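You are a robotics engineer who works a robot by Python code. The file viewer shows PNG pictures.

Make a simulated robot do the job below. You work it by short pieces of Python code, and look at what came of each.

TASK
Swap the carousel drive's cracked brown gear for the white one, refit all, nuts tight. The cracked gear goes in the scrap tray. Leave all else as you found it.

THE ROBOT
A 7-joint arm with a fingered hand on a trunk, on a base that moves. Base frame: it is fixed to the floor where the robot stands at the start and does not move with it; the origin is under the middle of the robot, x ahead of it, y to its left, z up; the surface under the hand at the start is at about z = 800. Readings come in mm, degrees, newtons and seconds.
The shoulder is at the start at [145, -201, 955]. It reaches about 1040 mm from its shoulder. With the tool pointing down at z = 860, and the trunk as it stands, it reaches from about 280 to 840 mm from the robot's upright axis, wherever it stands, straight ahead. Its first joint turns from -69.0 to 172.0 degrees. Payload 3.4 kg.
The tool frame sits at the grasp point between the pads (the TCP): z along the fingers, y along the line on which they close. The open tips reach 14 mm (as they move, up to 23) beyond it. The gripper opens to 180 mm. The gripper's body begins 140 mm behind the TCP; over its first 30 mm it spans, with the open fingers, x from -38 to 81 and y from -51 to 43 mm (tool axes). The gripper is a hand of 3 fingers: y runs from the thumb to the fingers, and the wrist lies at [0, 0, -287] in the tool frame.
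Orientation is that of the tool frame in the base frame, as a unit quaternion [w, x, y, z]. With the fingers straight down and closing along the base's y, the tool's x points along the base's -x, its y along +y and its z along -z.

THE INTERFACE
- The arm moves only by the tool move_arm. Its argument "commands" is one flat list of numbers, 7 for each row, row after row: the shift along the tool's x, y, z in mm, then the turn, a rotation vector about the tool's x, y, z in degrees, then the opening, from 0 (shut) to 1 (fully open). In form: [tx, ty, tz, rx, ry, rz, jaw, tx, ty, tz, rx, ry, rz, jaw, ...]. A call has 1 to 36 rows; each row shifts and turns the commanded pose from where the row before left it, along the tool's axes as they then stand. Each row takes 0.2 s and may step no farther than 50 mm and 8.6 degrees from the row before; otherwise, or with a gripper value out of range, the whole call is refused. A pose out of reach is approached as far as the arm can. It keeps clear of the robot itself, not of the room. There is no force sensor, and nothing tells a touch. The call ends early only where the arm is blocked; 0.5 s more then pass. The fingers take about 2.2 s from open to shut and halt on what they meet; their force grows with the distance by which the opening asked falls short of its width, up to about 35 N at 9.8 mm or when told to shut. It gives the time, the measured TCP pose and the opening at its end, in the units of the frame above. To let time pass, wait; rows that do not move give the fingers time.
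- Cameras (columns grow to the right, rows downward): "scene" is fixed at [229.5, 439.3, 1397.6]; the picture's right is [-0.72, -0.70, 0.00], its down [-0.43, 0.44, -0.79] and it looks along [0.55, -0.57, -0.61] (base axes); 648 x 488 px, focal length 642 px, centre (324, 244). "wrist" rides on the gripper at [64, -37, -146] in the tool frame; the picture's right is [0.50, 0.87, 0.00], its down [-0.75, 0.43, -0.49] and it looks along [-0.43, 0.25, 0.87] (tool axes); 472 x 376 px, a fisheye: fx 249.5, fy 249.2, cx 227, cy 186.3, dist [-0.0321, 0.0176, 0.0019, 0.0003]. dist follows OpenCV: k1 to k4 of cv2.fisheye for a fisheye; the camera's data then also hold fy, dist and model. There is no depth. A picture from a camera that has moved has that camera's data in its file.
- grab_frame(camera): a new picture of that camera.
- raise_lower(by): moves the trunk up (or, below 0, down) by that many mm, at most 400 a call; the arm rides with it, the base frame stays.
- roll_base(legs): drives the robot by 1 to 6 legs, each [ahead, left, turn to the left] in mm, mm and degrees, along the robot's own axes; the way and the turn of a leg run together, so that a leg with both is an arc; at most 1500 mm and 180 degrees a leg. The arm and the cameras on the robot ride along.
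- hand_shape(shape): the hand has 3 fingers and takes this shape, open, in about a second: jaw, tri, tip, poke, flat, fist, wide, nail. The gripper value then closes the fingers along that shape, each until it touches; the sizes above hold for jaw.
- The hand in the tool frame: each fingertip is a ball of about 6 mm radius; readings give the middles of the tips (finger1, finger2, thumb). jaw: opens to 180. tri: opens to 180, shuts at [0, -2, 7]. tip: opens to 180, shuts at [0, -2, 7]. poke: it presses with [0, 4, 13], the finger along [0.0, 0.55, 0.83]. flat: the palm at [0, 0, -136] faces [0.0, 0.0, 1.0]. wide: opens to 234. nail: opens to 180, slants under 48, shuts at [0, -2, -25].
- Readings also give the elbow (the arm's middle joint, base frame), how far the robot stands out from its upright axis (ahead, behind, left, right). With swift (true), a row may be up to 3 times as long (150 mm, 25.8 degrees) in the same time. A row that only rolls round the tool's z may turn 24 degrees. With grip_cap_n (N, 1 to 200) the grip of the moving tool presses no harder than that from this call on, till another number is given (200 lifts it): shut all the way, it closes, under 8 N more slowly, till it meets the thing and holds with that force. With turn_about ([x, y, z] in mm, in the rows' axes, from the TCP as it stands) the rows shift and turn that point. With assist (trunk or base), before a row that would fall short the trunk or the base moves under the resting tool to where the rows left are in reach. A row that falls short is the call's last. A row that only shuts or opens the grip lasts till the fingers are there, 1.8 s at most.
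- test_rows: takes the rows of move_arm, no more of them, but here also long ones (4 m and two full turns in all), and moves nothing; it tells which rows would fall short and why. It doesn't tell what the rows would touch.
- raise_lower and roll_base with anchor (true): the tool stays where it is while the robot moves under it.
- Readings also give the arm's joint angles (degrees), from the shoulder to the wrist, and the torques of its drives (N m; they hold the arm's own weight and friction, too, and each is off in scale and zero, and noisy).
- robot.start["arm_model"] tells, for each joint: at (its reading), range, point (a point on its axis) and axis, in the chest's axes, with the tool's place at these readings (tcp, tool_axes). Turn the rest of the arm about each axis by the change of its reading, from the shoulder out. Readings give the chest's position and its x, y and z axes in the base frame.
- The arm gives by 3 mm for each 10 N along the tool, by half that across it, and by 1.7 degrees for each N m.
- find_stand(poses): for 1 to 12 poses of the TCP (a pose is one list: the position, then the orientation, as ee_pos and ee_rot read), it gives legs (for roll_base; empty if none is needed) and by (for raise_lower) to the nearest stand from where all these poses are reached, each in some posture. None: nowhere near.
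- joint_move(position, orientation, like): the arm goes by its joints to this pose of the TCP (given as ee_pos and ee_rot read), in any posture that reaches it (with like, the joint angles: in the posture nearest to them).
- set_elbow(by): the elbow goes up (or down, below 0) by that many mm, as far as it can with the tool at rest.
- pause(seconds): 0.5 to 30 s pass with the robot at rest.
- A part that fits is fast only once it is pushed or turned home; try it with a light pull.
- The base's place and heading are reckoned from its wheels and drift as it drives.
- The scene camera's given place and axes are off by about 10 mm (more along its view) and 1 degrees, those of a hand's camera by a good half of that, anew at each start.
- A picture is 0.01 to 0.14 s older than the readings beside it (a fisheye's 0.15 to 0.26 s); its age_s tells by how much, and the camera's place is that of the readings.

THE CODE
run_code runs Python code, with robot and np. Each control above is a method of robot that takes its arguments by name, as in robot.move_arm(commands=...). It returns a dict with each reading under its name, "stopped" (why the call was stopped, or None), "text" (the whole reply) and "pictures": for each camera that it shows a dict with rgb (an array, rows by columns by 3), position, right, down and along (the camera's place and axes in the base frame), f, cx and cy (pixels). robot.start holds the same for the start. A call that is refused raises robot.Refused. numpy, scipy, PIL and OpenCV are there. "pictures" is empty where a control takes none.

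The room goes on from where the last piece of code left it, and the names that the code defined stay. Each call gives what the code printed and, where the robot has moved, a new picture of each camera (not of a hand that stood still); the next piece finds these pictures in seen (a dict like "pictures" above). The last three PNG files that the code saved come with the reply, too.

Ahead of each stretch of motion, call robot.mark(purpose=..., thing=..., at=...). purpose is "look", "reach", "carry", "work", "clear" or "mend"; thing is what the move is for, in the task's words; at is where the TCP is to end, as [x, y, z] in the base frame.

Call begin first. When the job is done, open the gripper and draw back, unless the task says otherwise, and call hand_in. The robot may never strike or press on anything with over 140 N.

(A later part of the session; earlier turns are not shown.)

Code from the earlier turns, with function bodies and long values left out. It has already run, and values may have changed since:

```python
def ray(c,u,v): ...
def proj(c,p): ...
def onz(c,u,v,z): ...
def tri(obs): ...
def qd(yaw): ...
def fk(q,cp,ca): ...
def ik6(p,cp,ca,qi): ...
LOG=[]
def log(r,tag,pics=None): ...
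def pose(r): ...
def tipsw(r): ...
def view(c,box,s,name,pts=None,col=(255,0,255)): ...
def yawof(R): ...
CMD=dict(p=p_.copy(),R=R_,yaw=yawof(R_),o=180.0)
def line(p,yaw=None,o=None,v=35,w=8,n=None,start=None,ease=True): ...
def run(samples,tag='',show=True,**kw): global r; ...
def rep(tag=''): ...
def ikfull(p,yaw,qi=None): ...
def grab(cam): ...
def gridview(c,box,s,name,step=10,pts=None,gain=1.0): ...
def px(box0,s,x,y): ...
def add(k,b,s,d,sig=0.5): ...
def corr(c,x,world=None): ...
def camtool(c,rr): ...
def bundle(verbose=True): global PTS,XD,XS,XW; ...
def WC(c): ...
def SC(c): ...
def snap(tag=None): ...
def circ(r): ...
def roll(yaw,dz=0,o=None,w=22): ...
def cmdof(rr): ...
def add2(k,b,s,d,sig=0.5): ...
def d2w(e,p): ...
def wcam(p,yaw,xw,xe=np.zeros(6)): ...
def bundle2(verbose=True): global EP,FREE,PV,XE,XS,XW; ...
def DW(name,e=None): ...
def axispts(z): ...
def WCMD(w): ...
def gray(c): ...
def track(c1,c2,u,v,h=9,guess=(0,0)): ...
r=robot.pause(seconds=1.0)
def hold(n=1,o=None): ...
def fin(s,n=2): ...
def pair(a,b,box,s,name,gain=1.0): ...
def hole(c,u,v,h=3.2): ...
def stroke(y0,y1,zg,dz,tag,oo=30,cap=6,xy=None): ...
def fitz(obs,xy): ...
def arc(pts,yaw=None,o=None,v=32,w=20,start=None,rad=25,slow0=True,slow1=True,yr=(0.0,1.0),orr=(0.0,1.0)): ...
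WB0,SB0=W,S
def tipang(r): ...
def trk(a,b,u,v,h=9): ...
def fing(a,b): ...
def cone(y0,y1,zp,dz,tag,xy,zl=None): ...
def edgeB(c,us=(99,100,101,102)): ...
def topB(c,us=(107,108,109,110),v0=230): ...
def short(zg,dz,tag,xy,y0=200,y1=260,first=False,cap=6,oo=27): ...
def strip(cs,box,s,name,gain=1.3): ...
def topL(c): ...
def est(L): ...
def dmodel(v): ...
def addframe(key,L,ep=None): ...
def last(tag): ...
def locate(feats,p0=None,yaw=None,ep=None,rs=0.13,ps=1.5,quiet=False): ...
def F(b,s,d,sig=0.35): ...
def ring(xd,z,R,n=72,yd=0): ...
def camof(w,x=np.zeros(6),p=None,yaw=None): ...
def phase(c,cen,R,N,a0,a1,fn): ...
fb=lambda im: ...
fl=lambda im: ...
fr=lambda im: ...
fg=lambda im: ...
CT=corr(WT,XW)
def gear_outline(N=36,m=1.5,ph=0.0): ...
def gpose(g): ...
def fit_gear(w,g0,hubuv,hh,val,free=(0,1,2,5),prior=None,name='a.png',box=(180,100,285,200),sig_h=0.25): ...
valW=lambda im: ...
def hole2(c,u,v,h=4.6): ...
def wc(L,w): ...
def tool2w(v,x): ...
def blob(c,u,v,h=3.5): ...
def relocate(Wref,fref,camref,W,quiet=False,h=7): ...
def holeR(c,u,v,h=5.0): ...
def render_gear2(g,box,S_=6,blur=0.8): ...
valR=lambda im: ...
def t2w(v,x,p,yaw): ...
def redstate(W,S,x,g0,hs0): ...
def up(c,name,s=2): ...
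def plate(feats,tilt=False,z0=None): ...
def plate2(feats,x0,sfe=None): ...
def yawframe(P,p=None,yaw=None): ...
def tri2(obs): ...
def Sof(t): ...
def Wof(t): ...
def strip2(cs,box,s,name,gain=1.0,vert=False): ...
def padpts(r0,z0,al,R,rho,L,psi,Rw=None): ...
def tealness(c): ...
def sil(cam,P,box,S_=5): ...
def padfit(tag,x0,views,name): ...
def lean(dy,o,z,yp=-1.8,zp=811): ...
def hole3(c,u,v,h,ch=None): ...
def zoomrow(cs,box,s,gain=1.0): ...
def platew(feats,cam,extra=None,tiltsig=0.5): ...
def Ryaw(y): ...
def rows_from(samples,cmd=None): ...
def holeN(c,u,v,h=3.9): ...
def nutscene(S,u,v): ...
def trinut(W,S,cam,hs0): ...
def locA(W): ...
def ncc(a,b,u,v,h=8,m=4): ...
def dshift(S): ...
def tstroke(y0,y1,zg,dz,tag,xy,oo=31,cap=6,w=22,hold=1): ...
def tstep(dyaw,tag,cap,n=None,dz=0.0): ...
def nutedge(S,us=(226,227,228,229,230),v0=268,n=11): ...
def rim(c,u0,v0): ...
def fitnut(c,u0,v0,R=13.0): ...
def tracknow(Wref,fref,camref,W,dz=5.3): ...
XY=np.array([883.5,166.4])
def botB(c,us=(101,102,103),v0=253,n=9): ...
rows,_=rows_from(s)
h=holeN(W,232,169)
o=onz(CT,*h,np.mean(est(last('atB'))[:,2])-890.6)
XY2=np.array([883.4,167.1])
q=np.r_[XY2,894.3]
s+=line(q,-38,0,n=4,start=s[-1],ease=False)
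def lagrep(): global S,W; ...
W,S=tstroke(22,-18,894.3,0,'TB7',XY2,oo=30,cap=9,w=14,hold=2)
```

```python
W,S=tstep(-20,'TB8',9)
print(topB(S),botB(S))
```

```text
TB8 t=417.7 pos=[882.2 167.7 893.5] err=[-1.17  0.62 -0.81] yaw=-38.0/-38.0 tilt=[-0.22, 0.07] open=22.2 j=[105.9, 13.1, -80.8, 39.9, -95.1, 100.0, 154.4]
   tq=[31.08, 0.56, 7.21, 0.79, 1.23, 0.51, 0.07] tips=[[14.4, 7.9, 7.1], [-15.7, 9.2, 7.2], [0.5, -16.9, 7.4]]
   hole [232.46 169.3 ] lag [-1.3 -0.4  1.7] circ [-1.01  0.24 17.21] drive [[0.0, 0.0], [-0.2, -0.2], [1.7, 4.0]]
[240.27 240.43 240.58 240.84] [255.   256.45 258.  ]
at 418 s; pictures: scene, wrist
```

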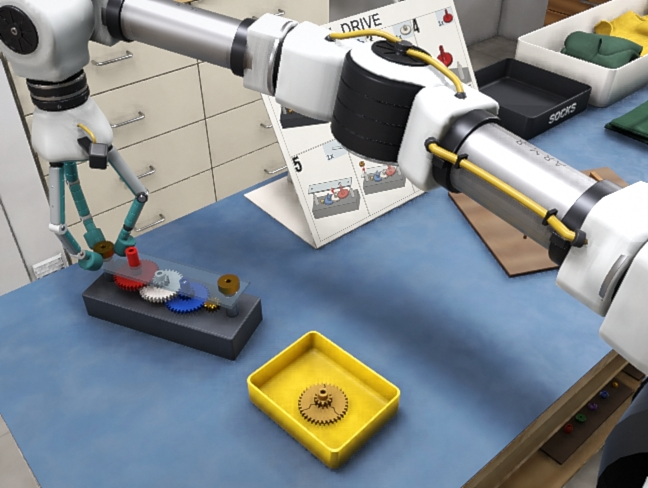

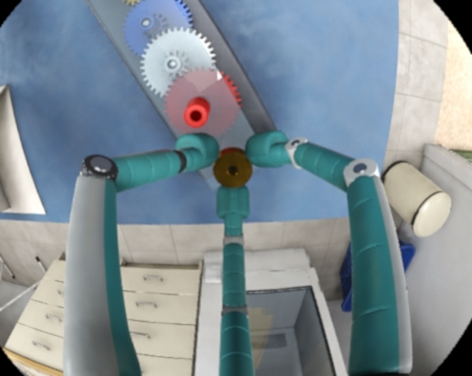

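```python
robot.mark(purpose='work',thing='far nut',at=[883.4,167.1,894.3])
W,S=tstroke(22,-8,894.3,0,'TB9',XY2,oo=30,cap=9,w=11,hold=2)
print(topB(S),botB(S))
```

```text
TB9 t=421.6 pos=[883.2 167.3 894.7] err=[-0.17  0.22  0.39] yaw=-8.0/-8.0 tilt=[-0.11, 0.12] open=22.4 j=[106.0, 13.1, -81.3, 40.1, -94.7, 99.8, 124.7]
   tq=[31.02, 0.59, 7.52, 0.17, 1.23, 0.66, 0.05] tips=[[14.4, 7.9, 7.1], [-13.9, 8.9, 6.8], [0.4, -16.0, 6.2]]
   hole [231.52 168.73] lag [-1.3 -2.6  1.4] circ [-0.04  0.31 16.31] drive [[0.0, 0.0], [0.0, 0.0], [0.3, 0.8]]
[240.4  240.48 240.46 240.73] [   nan 260.37 257.75]
at 422 s; pictures: scene, wrist
```

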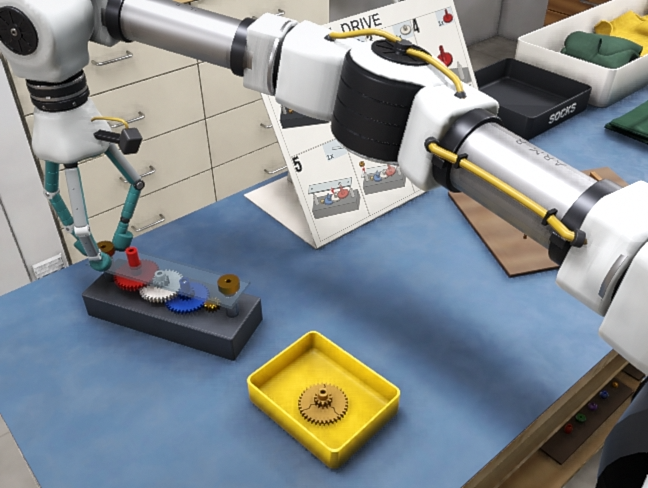

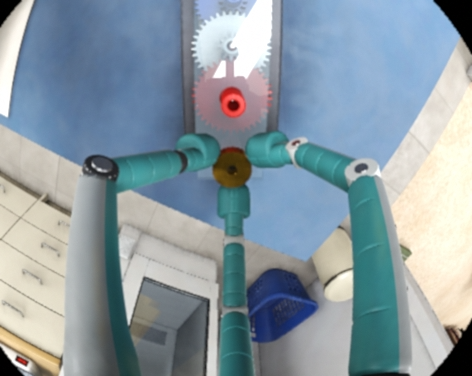

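```python
W,S=tstep(-30,'TB10',9)
print(topB(S),botB(S))
```

```text
TB10 t=422.8 pos=[883.7 167.3 894.6] err=[0.33 0.22 0.29] yaw=-38.1/-38.0 tilt=[-0.04, -0.11] open=22.7 j=[105.9, 13.0, -81.1, 39.9, -95.0, 99.8, 154.5]
   tq=[32.18, 0.91, 6.99, 0.02, 0.7, 0.41, 0.07] tips=[[14.4, 7.9, 7.1], [-13.9, 8.9, 6.8], [0.4, -16.0, 6.2]]
   hole [232.1  168.98] lag [-1.3 -2.6  1.4] circ [-0.04  0.31 16.31] drive [[0.0, 0.0], [-0.2, -0.2], [1.5, 4.0]]
[240.36 240.59 240.65 240.8 ] [256.25 257.88 258.48]
at 423 s; pictures: scene, wrist
```

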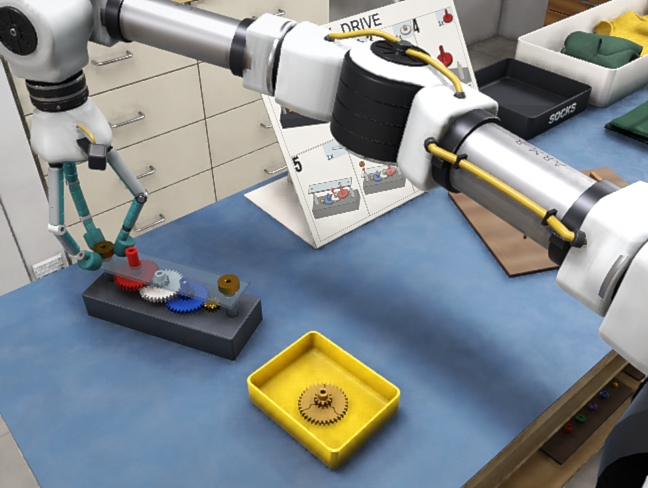

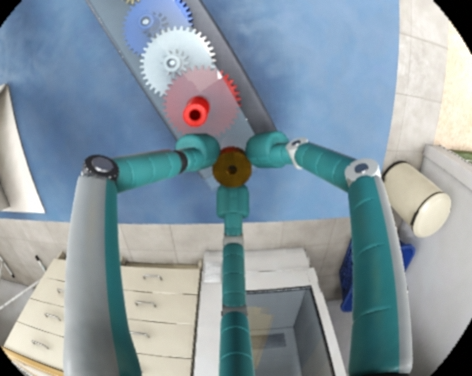

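```python
robot.mark(purpose='work',thing='far nut',at=[883.4,167.1,894.3])
W,S=tstroke(22,-6,894.3,0,'TB11',XY2,oo=30,cap=9,w=10,hold=2)
print(topB(S),botB(S))
```

```text
TB11 t=426.4 pos=[882.8 167.1 894.9] err=[-0.57  0.02  0.59] yaw=-6.0/-6.0 tilt=[-0.11, 0.01] open=22.2 j=[106.1, 13.1, -81.6, 39.9, -94.5, 99.8, 122.5]
   tq=[29.52, 0.59, 6.64, 0.5, 1.06, 0.49, -0.01] tips=[[14.4, 7.9, 7.1], [-14.2, 8.1, 7.3], [-0.2, -15.6, 5.6]]
   hole [231.93 169.24] lag [-1.3  0.3 -0.7] circ [ 0.05  0.53 16.13] drive [[0.0, 0.0], [0.0, 0.0], [0.3, 0.8]]
[240.55 240.57 240.68 240.85] [nan nan nan]
at 426 s; pictures: scene, wrist
```

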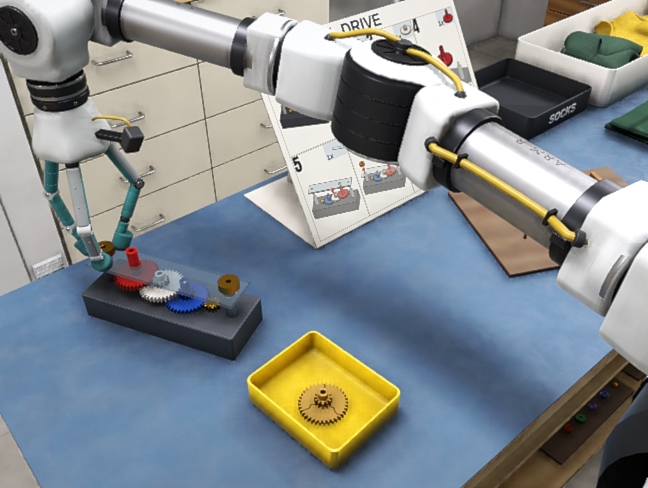

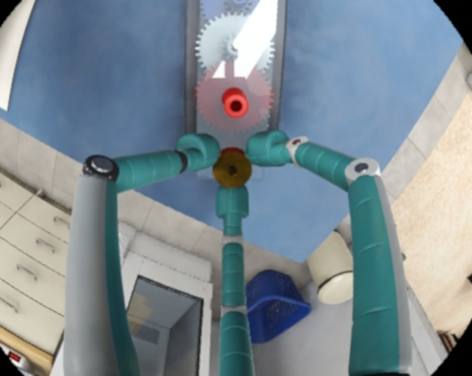

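```python
W,S=tstep(-32,'TB12',9)
print(topB(S),botB(S), topB(SB0))
```

```text
TB12 t=427.8 pos=[883.2 167.2 895.2] err=[-0.17  0.12  0.89] yaw=-37.8/-38.0 tilt=[-0.15, -0.07] open=22.1 j=[106.1, 13.0, -81.3, 39.9, -94.8, 99.9, 154.4]
   tq=[30.99, 0.65, 7.48, 0.1, 1.21, 0.78, 0.13] tips=[[14.4, 7.9, 7.1], [-12.7, 9.6, 6.5], [-0.2, -15.6, 5.6]]
   hole [231.97 168.79] lag [-1.3 -7.1 -0.7] circ [ 0.32  0.36 15.97] drive [[0.0, 0.0], [-0.2, 0.0], [1.7, 4.0]]
[240.56 240.59 240.66 240.85] [255.66 257.34 258.44] [240.63 240.62 240.6  240.76]
at 428 s; pictures: scene, wrist
```

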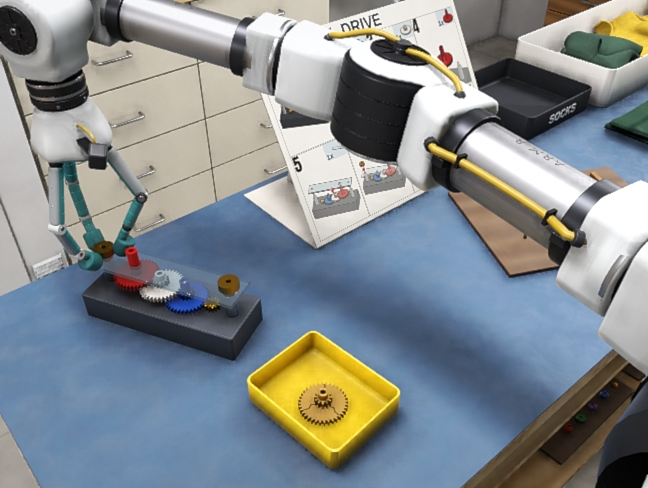

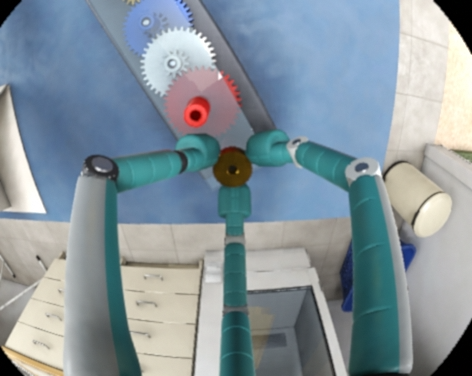

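```python
robot.mark(purpose='work',thing='far nut',at=[883.4,167.1,894.3])
Wb=W
W,S=tstroke(10,-4,894.3,0,'TB13',XY2,oo=30,cap=9,w=7,hold=2)
print(topB(S),botB(S))
strip2([Wof('TB11'),W],(180,120,285,215),7,'a.png',1.5,False)
```

```text
TB13 t=431.4 pos=[883.6 168.2 893.8] err=[ 0.23  1.12 -0.51] yaw=-3.8/-4.0 tilt=[-0.34, 0.01] open=21.7 j=[106.2, 12.8, -81.7, 39.4, -94.3, 99.8, 120.1]
   tq=[30.24, 1.09, 6.72, 0.43, 1.0, 0.59, 0.07] tips=[[14.5, 6.7, 6.5], [-12.8, 10.3, 7.0], [0.2, -16.4, 6.7]]
   hole [231.46 168.28] lag [-5.2 -8.8  0.7] circ [-0.29 -0.12 16.28] drive [[0.0, 0.0], [0.0, 0.0], [0.3, 0.7]]
[240.56 240.62 240.73 240.79] [nan nan nan]
at 431 s; pictures: scene, wrist, a.png
```

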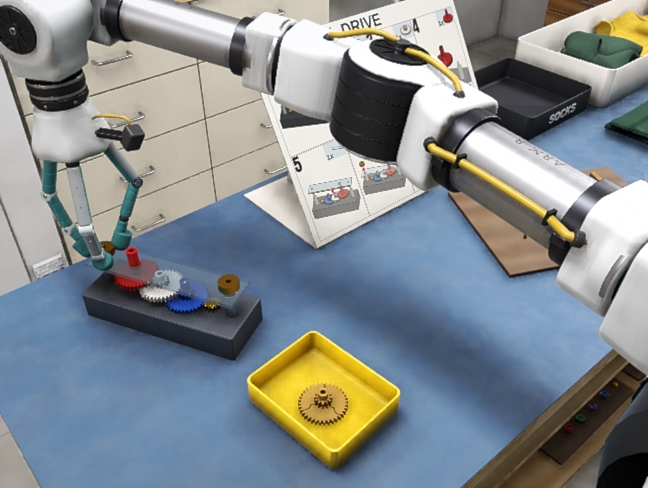

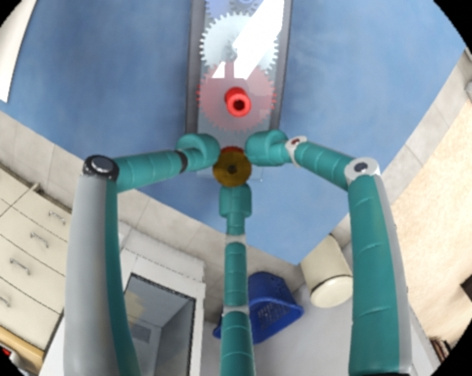

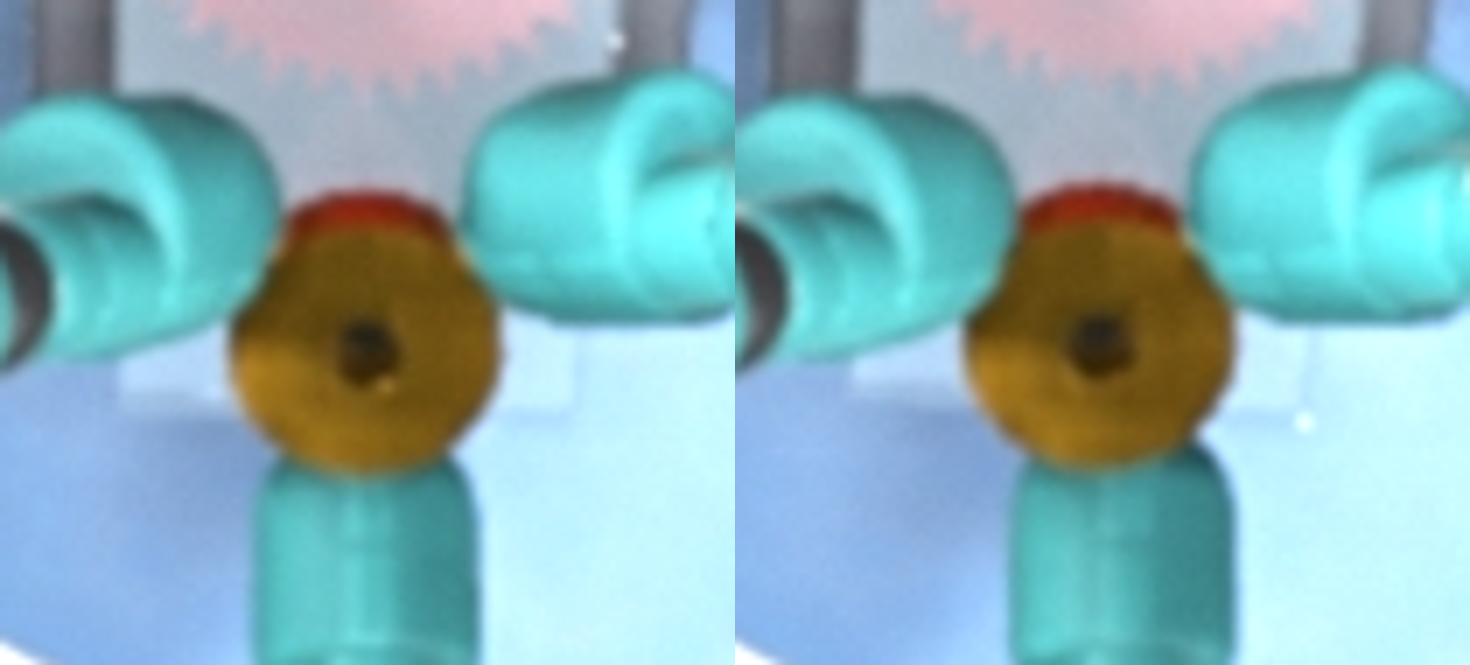

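```python
W,S=tstep(-8,'TB14',9)
print(topB(S))
strip2([Wof('TB13'),W],(180,120,285,215),7,'a.png',1.5,False)
```

```text
TB14 t=432.1 pos=[883.8 168.1 893.9] err=[ 0.43  1.02 -0.41] yaw=-11.7/-12.0 tilt=[-0.04, -0.34] open=21.7 j=[106.2, 12.9, -81.8, 39.8, -94.5, 99.8, 128.2]
   tq=[32.05, 2.62, 6.7, -0.15, 0.32, 0.41, 0.15] tips=[[14.5, 6.7, 6.5], [-12.8, 10.3, 7.0], [0.2, -16.4, 6.7]]
   hole [231.74 167.79] lag [-5.2 -8.8  0.7] circ [-0.29 -0.12 16.28] drive [[0.0, 0.0], [0.0, 0.0], [1.2, 4.0]]
[240.58 240.58 240.64 240.78]
at 432 s; pictures: scene, wrist, a.png
```

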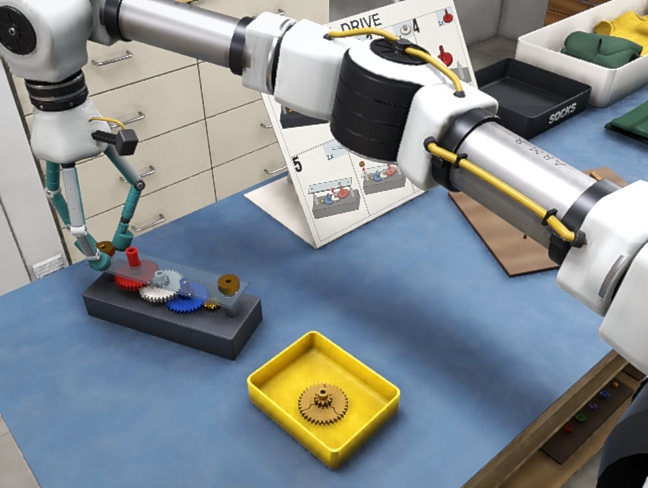

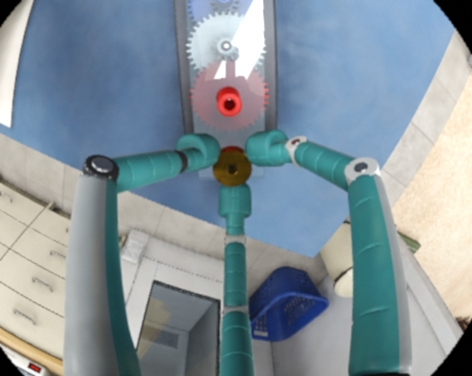

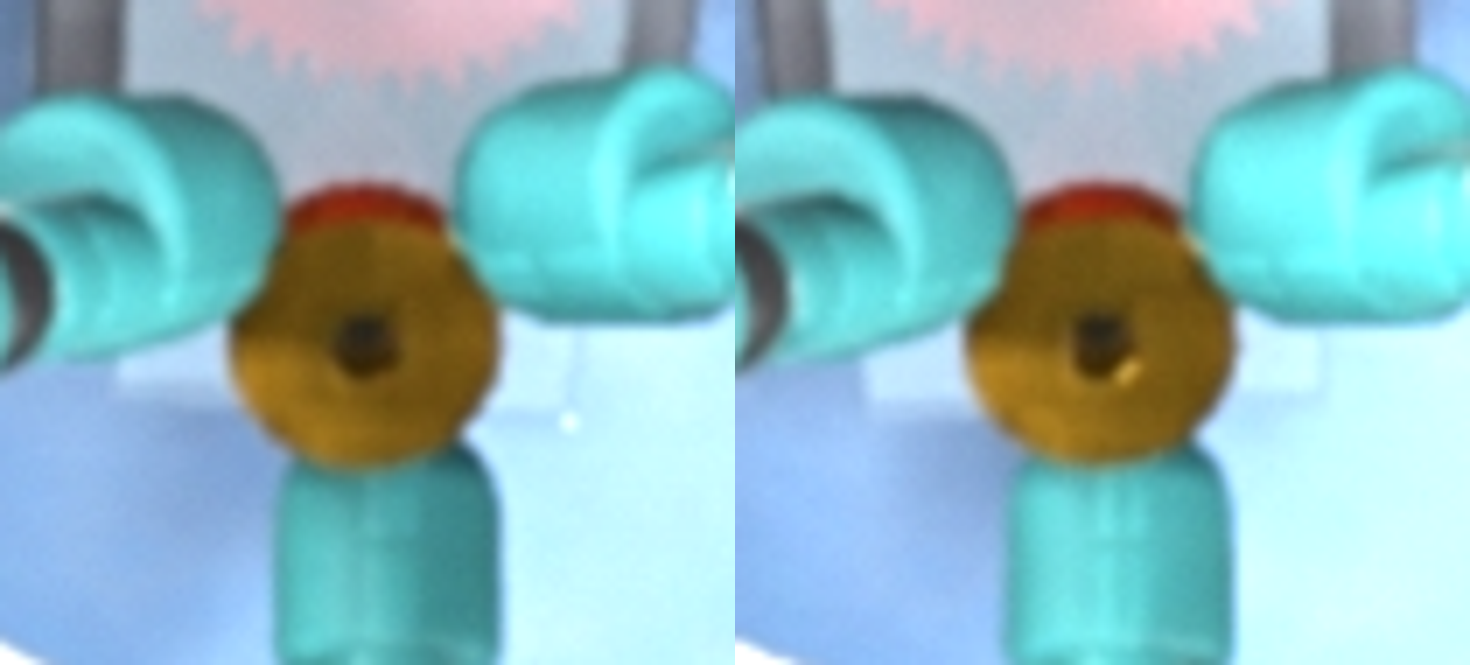

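```python
tq=[];Ws=[];Ss=[]
for i in range(6):
    g=robot.grab_frame(camera='wrist'); Ws.append(np.asarray(g['pictures']['wrist']['rgb'],float))
    if i==0: print(g.keys())
    if 'joint torques' in g: tq.append(g['joint torques'][-1])
    g=robot.grab_frame(camera='scene'); Ss.append(np.asarray(g['pictures']['scene']['rgb'],float))
    if 'joint torques' in g: tq.append(g['joint torques'][-1])
print(tq, g.get('t'))
Wm=dict(W); Wm['rgb']=np.mean(Ws,0).astype(np.uint8); Sm=dict(S); Sm['rgb']=np.mean(Ss,0).astype(np.uint8)
strip2([Wof('TB12'),Wof('TB13'),Wm],(210,146,254,192),11,'a.png',2.0,False)
strip2([Sof('TB11'),Sof('TB12'),Sof('TB13'),Sm],(92,236,122,260),13,'b.png',2.0,False)
```

```text
dict_keys(['stopped', 'text', 'taken', 'pictures'])
[] None
at 432 s; pictures: a.png, b.png
```

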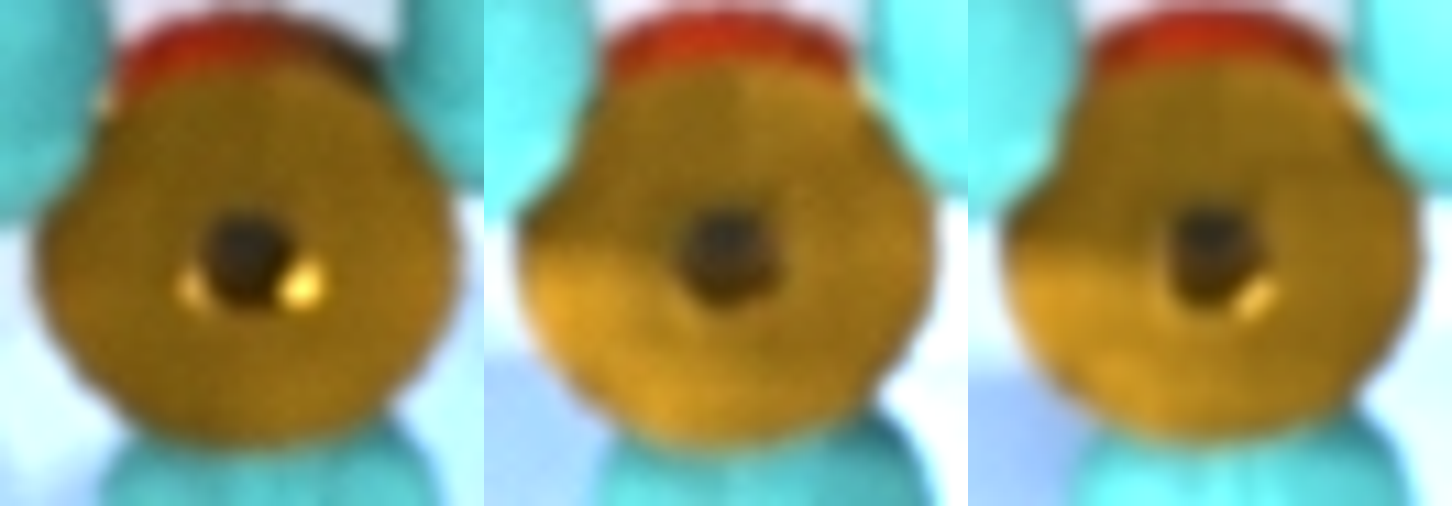

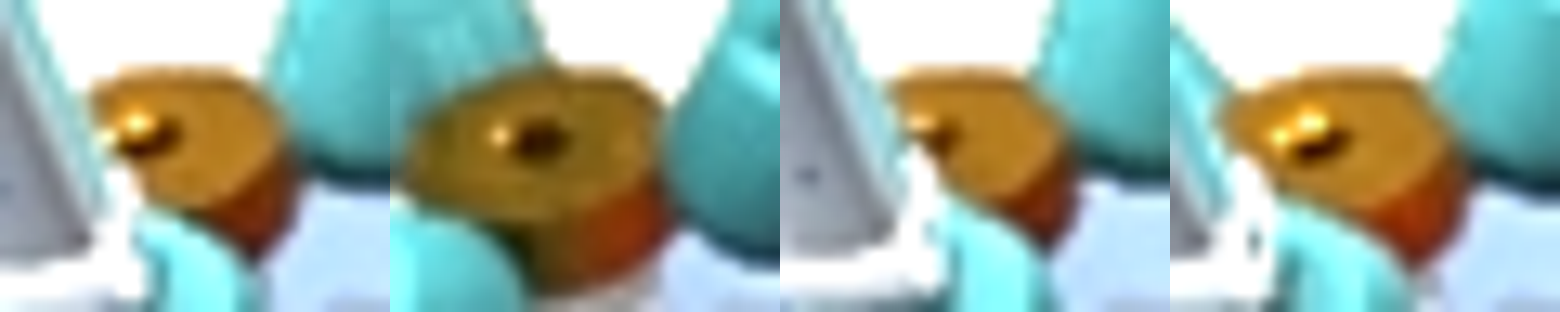

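```python
W,S=tstep(-9,'TB15',9)
print(topB(S))
strip2([Wof('TB14'),W],(180,120,285,215),7,'a.png',1.5,False)
strip2([Sof('TB13'),Sof('TB14'),S],(92,236,122,260),13,'b.png',1.6,False)
```

```text
TB15 t=433.1 pos=[883.7 168.3 893.8] err=[ 0.33  1.22 -0.51] yaw=-20.8/-21.0 tilt=[-0.11, 0.02] open=21.8 j=[106.2, 13.0, -81.6, 39.8, -94.5, 99.8, 137.2]
   tq=[31.07, 1.7, 6.94, 0.11, 0.97, 0.89, 0.21] tips=[[14.5, 6.7, 6.5], [-13.5, 9.1, 7.4], [0.2, -16.4, 6.7]]
   hole [231.35 168.26] lag [-5.2 -4.   0.7] circ [-0.19 -0.18 16.22] drive [[0.0, 0.0], [0.0, 0.0], [1.3, 4.0]]
[240.57 240.55 240.64 240.83]
at 433 s; pictures: scene, wrist, a.png, b.png
```

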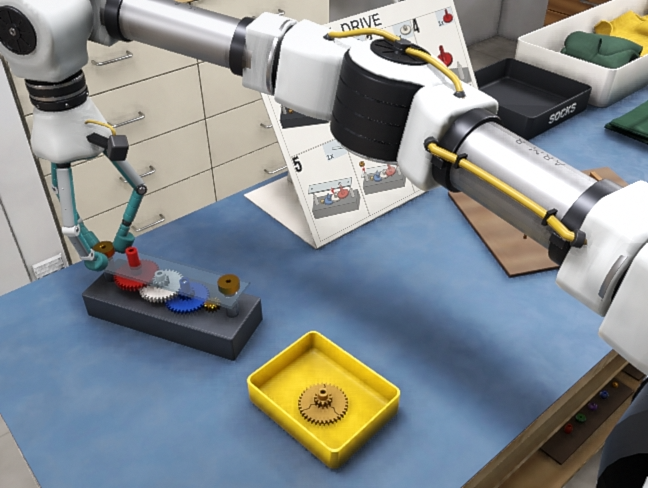

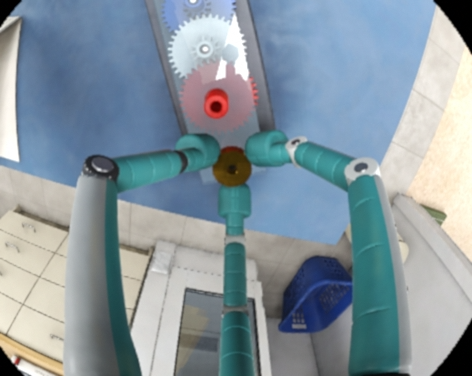

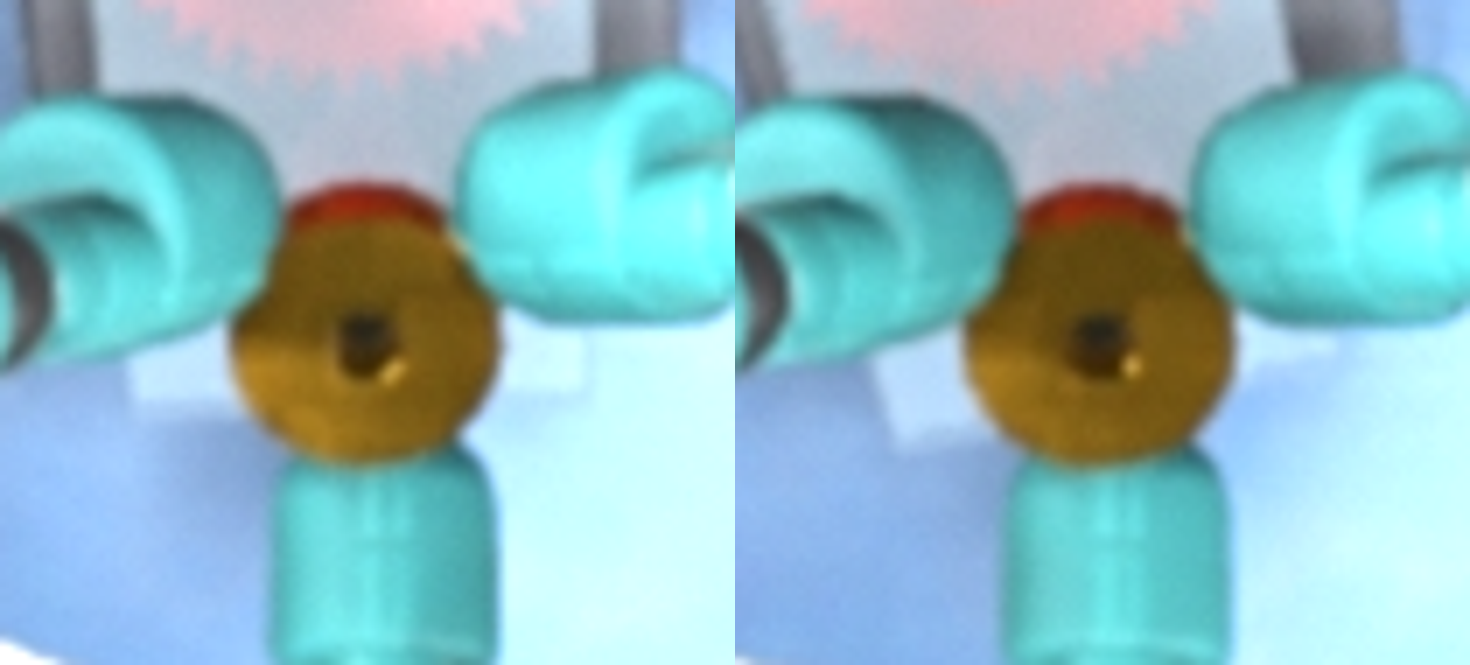

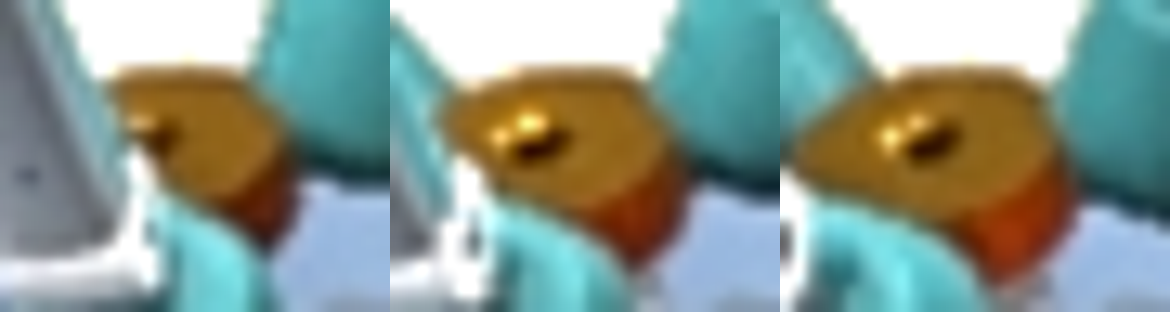

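```python
W,S=tstep(-8,'TB16',9)
print(topB(S))
strip2([Wof('TB15'),W],(180,120,285,215),7,'a.png',1.5,False)
strip2([Sof('TB14'),Sof('TB15'),S],(92,236,122,260),13,'b.png',1.6,False)
```

```text
TB16 t=433.7 pos=[883.9 168.3 893.7] err=[ 0.53  1.22 -0.61] yaw=-28.5/-29.0 tilt=[-0.11, 0.03] open=21.8 j=[106.1, 13.0, -81.5, 39.7, -94.5, 99.8, 144.8]
   tq=[29.74, 1.45, 6.73, 0.39, 0.92, 0.89, 0.24] tips=[[14.5, 6.7, 6.5], [-12.4, 10.3, 7.1], [0.2, -16.4, 6.7]]
   hole [231.76 168.72] lag [-5.2 -9.7  0.7] circ [-0.12 -0.23 16.18] drive [[0.0, 0.0], [0.0, 0.0], [1.5, 4.0]]
[240.52 240.57 240.71 240.79]
at 434 s; pictures: scene, wrist, a.png, b.png
```

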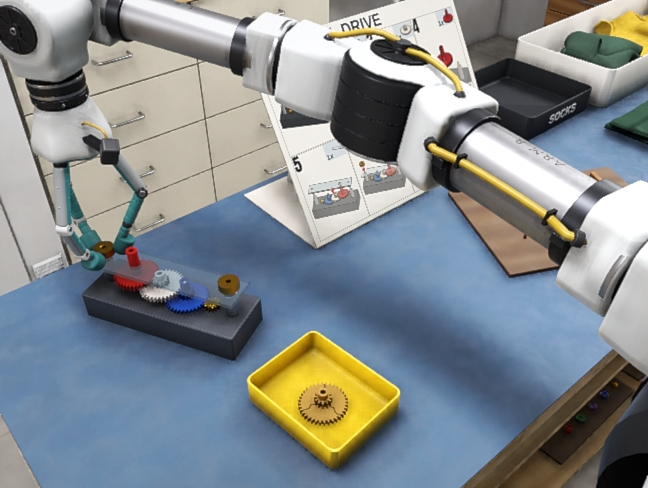

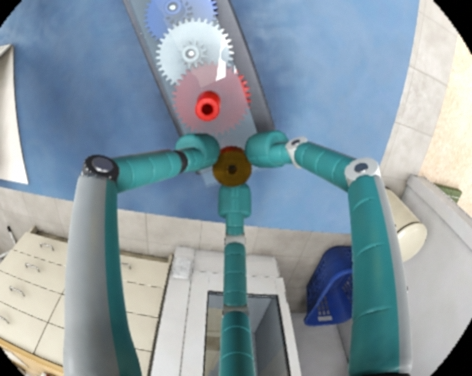

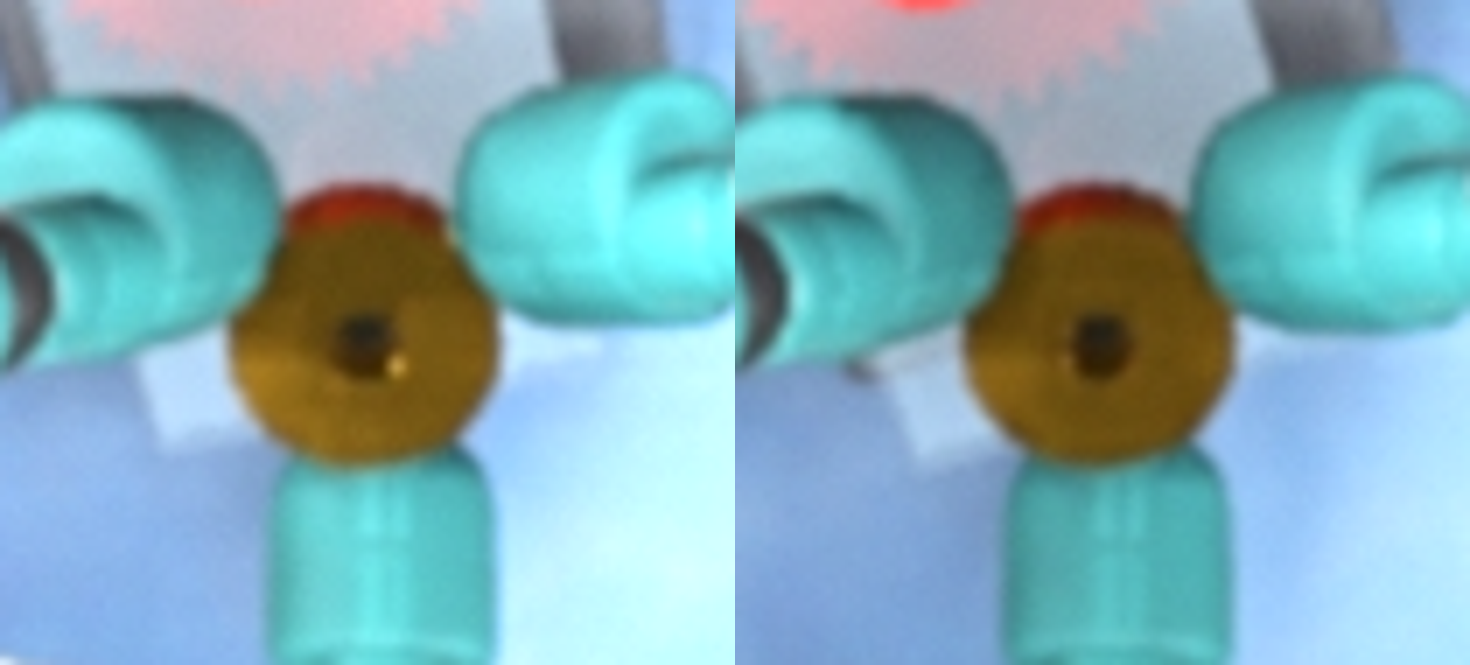

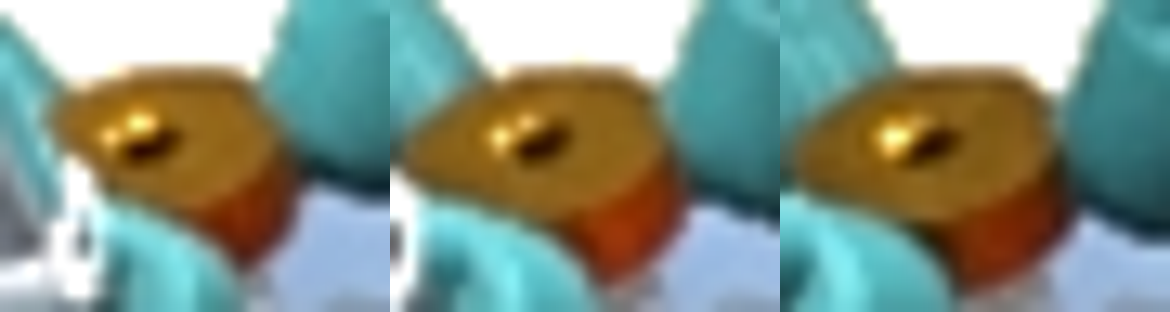

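```python
def SS(i): 
    L=LOG[i]; return L.get('S') or L['pics'].get('scene')
for i in list(range(7,29))+list(range(len(LOG)-12,len(LOG))):
    s_=SS(i)
    if s_ is None: continue
    print(i,LOG[i]['tag'],'top',topB(s_).mean().round(3),topB(s_),'bot',botB(s_))
```

```text
7 mendA top 240.545 [240.37 240.49 240.53 240.79] bot [258.45 258.27 258.21]
8 pause top 240.483 [240.36 240.39 240.48 240.7 ] bot [258.48 258.31 258.25]
9 gripA top 240.555 [240.37 240.51 240.56 240.78] bot [258.5  258.29 258.25]
10 turnA top 240.44 [240.34 240.35 240.37 240.7 ] bot [258.47 258.3  258.22]
11 turnA top 240.498 [240.34 240.42 240.53 240.7 ] bot [258.39 258.29 258.23]
12 A2 top 240.508 [240.29 240.44 240.54 240.76] bot [258.45 258.27 258.26]
13 A3 top 240.495 [240.25 240.44 240.54 240.75] bot [258.41 258.24 258.2 ]
14 A4 top 240.527 [240.5  240.45 240.46 240.7 ] bot [258.47 258.31 258.26]
15 A5 top 240.555 [240.5  240.44 240.54 240.74] bot [258.5  258.33 258.27]
16 parkA top 240.55 [240.5  240.47 240.51 240.72] bot [258.48 258.27 258.27]
17 setA top 240.562 [240.5  240.5  240.47 240.78] bot [258.39 258.25 258.29]
18 relA top 240.587 [240.51 240.48 240.56 240.8 ] bot [258.48 258.29 258.24]
19 aboveB top 240.652 [240.63 240.62 240.6  240.76] bot [258.56 258.41 258.39]
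20 gripB top 240.572 [240.6  240.52 240.49 240.68] bot [254.47 255.7  257.29]
21 B0 top 233.988 [232.88 231.83 235.12 236.12] bot [258.35 256.67 254.6 ]
22 Bcone0 top 237.602 [236.58 237.9  237.55 238.38] bot [258.38 258.31 258.29]
23 Bcone1 top 235.932 [233.14 234.77 237.76 238.06] bot [258.41 258.38 258.28]
24 B1 top 237.772 [239.68 237.57 237.08 236.76] bot [258.39 258.26 258.35]
25 B2 top 237.298 [237.45 234.95 237.09 239.7 ] bot [258.43 258.31 258.35]
26 B3 top 237.51 [237.7  237.55 235.77 239.02] bot [258.34 258.35 258.28]
27 Blook top 240.518 [240.22 240.53 240.58 240.74] bot [258.44 258.37 258.29]
28 B4 top 237.785 [240.12 237.55 237.53 235.94] bot [258.07 258.05 257.96]
127 atB top 234.46 [233.   232.17 235.98 236.69] bot [258.34 258.17 257.73]
128 TB6 top 240.422 [240.17 240.24 240.54 240.74] bot [254.6  255.87 257.68]
129 TB7 top 240.502 [240.18 240.5  240.56 240.77] bot [260.07 253.33 253.51]
130 TB8 top 240.53 [240.27 240.43 240.58 240.84] bot [255.   256.45 258.  ]
131 TB9 top 240.518 [240.4  240.48 240.46 240.73] bot [   nan 260.37 257.75]
132 TB10 top 240.6 [240.36 240.59 240.65 240.8 ] bot [256.25 257.88 258.48]
133 TB11 top 240.662 [240.55 240.57 240.68 240.85] bot [nan nan nan]
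134 TB12 top 240.665 [240.56 240.59 240.66 240.85] bot [255.66 257.34 258.44]
135 TB13 top 240.675 [240.56 240.62 240.73 240.79] bot [nan nan nan]
136 TB14 top 240.645 [240.58 240.58 240.64 240.78] bot [259.36 256.75 259.83]
137 TB15 top 240.648 [240.57 240.55 240.64 240.83] bot [253.62 253.47 253.48]
138 TB16 top 240.648 [240.52 240.57 240.71 240.79] bot [253.47 254.11 254.86]
at 434 s; pictures: none, as the robot has not moved
```

```python
W,S=tstep(-6,'TB17',9)
print(topB(S))
strip2([Wof('TB16'),W],(170,90,295,215),6,'a.png',1.5,False)
strip2([Sof('TB15'),Sof('TB16'),S],(92,236,122,260),13,'b.png',1.6,False)
```

```text
TB17 t=434.6 pos=[884.1 168.1 893.7] err=[ 0.73  1.02 -0.61] yaw=-34.4/-35.0 tilt=[-0.11, 0.03] open=21.8 j=[106.1, 13.0, -81.4, 39.8, -94.5, 99.7, 150.9]
   tq=[29.55, 0.72, 6.48, 0.26, 1.11, 0.94, 0.28] tips=[[14.5, 6.7, 6.5], [-12.4, 10.3, 7.1], [0.2, -16.4, 6.7]]
   hole [232.   168.64] lag [-5.2 -9.7  0.7] circ [-0.12 -0.23 16.18] drive [[0.0, 0.0], [0.0, 0.0], [1.7, 4.0]]
[240.6  240.63 240.73 240.85]
at 435 s; pictures: scene, wrist, a.png, b.png
```

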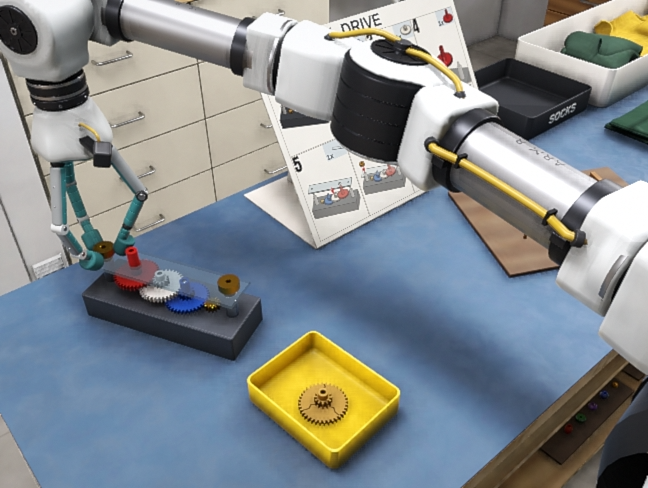

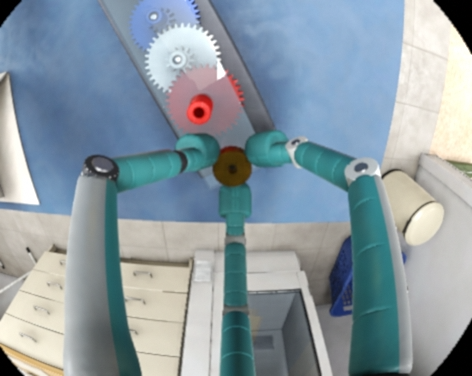

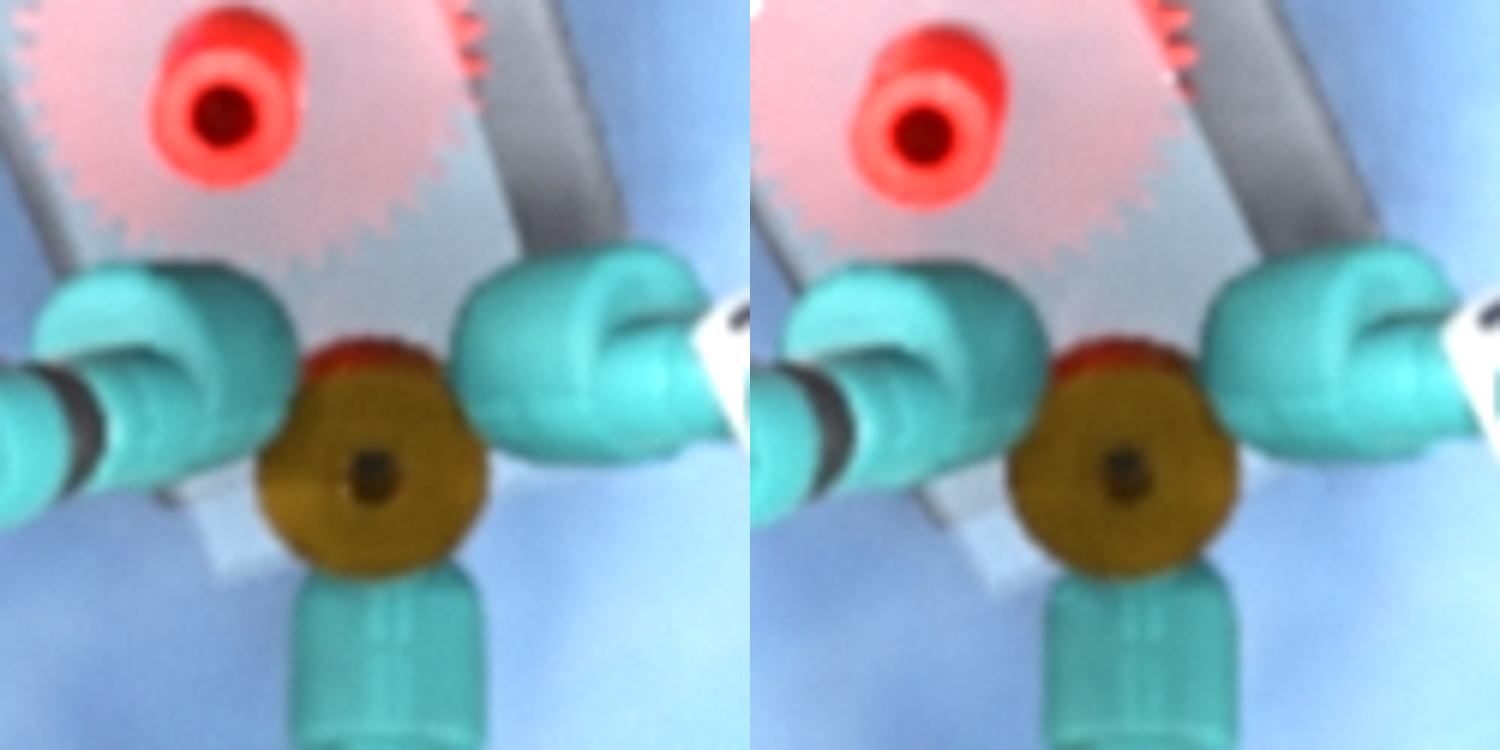

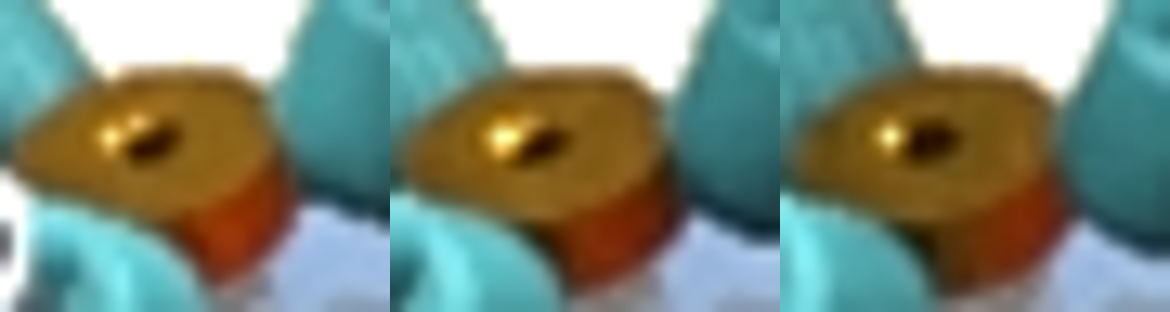

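```python
robot.mark(purpose='clear',thing='far nut',at=[883.4,167.1,926])
p=CMD['p'].copy()
run([(p,-33,30)],'relNB',grip_cap_n=9,show=False)
robot.mark(purpose='reach',thing='near nut',at=[717.7,99.1,894.5])
s=arc([[p[0],p[1],930],[717.7,99.1,930],[717.7,99.1,894.5]],10,33,v=36,w=8.3,rad=14,yr=(0.3,0.8))
print(np.array([np.r_[x[0],x[1]] for x in s]).round(0))
run(fin(s,2),'atA2')
W,S=snap(); h=holeN(W,232,169); o=onz(CT,*h,np.mean(est(last('atA2'))[:,2])+0.5-890.3); print(h,o,CMD['R'].apply([o[0],o[1],0]),est(last('atA2')),dshift(S),topB(S),botB(S))
strip2([W,Wof('regripA')],(170,110,295,225),6,'a.png',1.4,False)
```

```text
[[883. 167. 900. -33.]
 [883. 167. 915. -33.]
 [871. 162. 930. -33.]
 [845. 151. 930. -28.]
 [816. 139. 930. -20.]
 [786. 127. 930. -12.]
 [756. 115. 930.  -4.]
 [730. 104. 930.   4.]
 [718.  99. 915.  10.]
 [718.  99. 900.  10.]
 [718.  99. 894.  10.]]
atA2 t=438.2 pos=[714.9  99.1 894.5] err=[-2.81  0.02  0.05] yaw=10.0/10.0 tilt=[0.02, -0.23] open=33.5 j=[104.0, 39.8, -80.0, 89.6, -88.3, 102.1, 129.7]
   tq=[23.81, 0.37, 9.81, -0.71, 0.88, 0.03, 0.02] tips=[[19.0, 10.8, 6.5], [-19.8, 12.0, 6.7], [0.2, -22.8, 6.5]]
[232.06 171.28] [-1.53  1.12  4.25] [1.32 1.37 0.  ] [[714.9   99.1  894.5 ]
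 [714.62  99.64 893.6 ]] [[0.2, 0.0], [0.0, 0.0], [0.2, 0.2]] [240.53 240.49 240.65 240.78] [258.56 258.6  258.44]
at 438 s; pictures: scene, wrist, a.png
```

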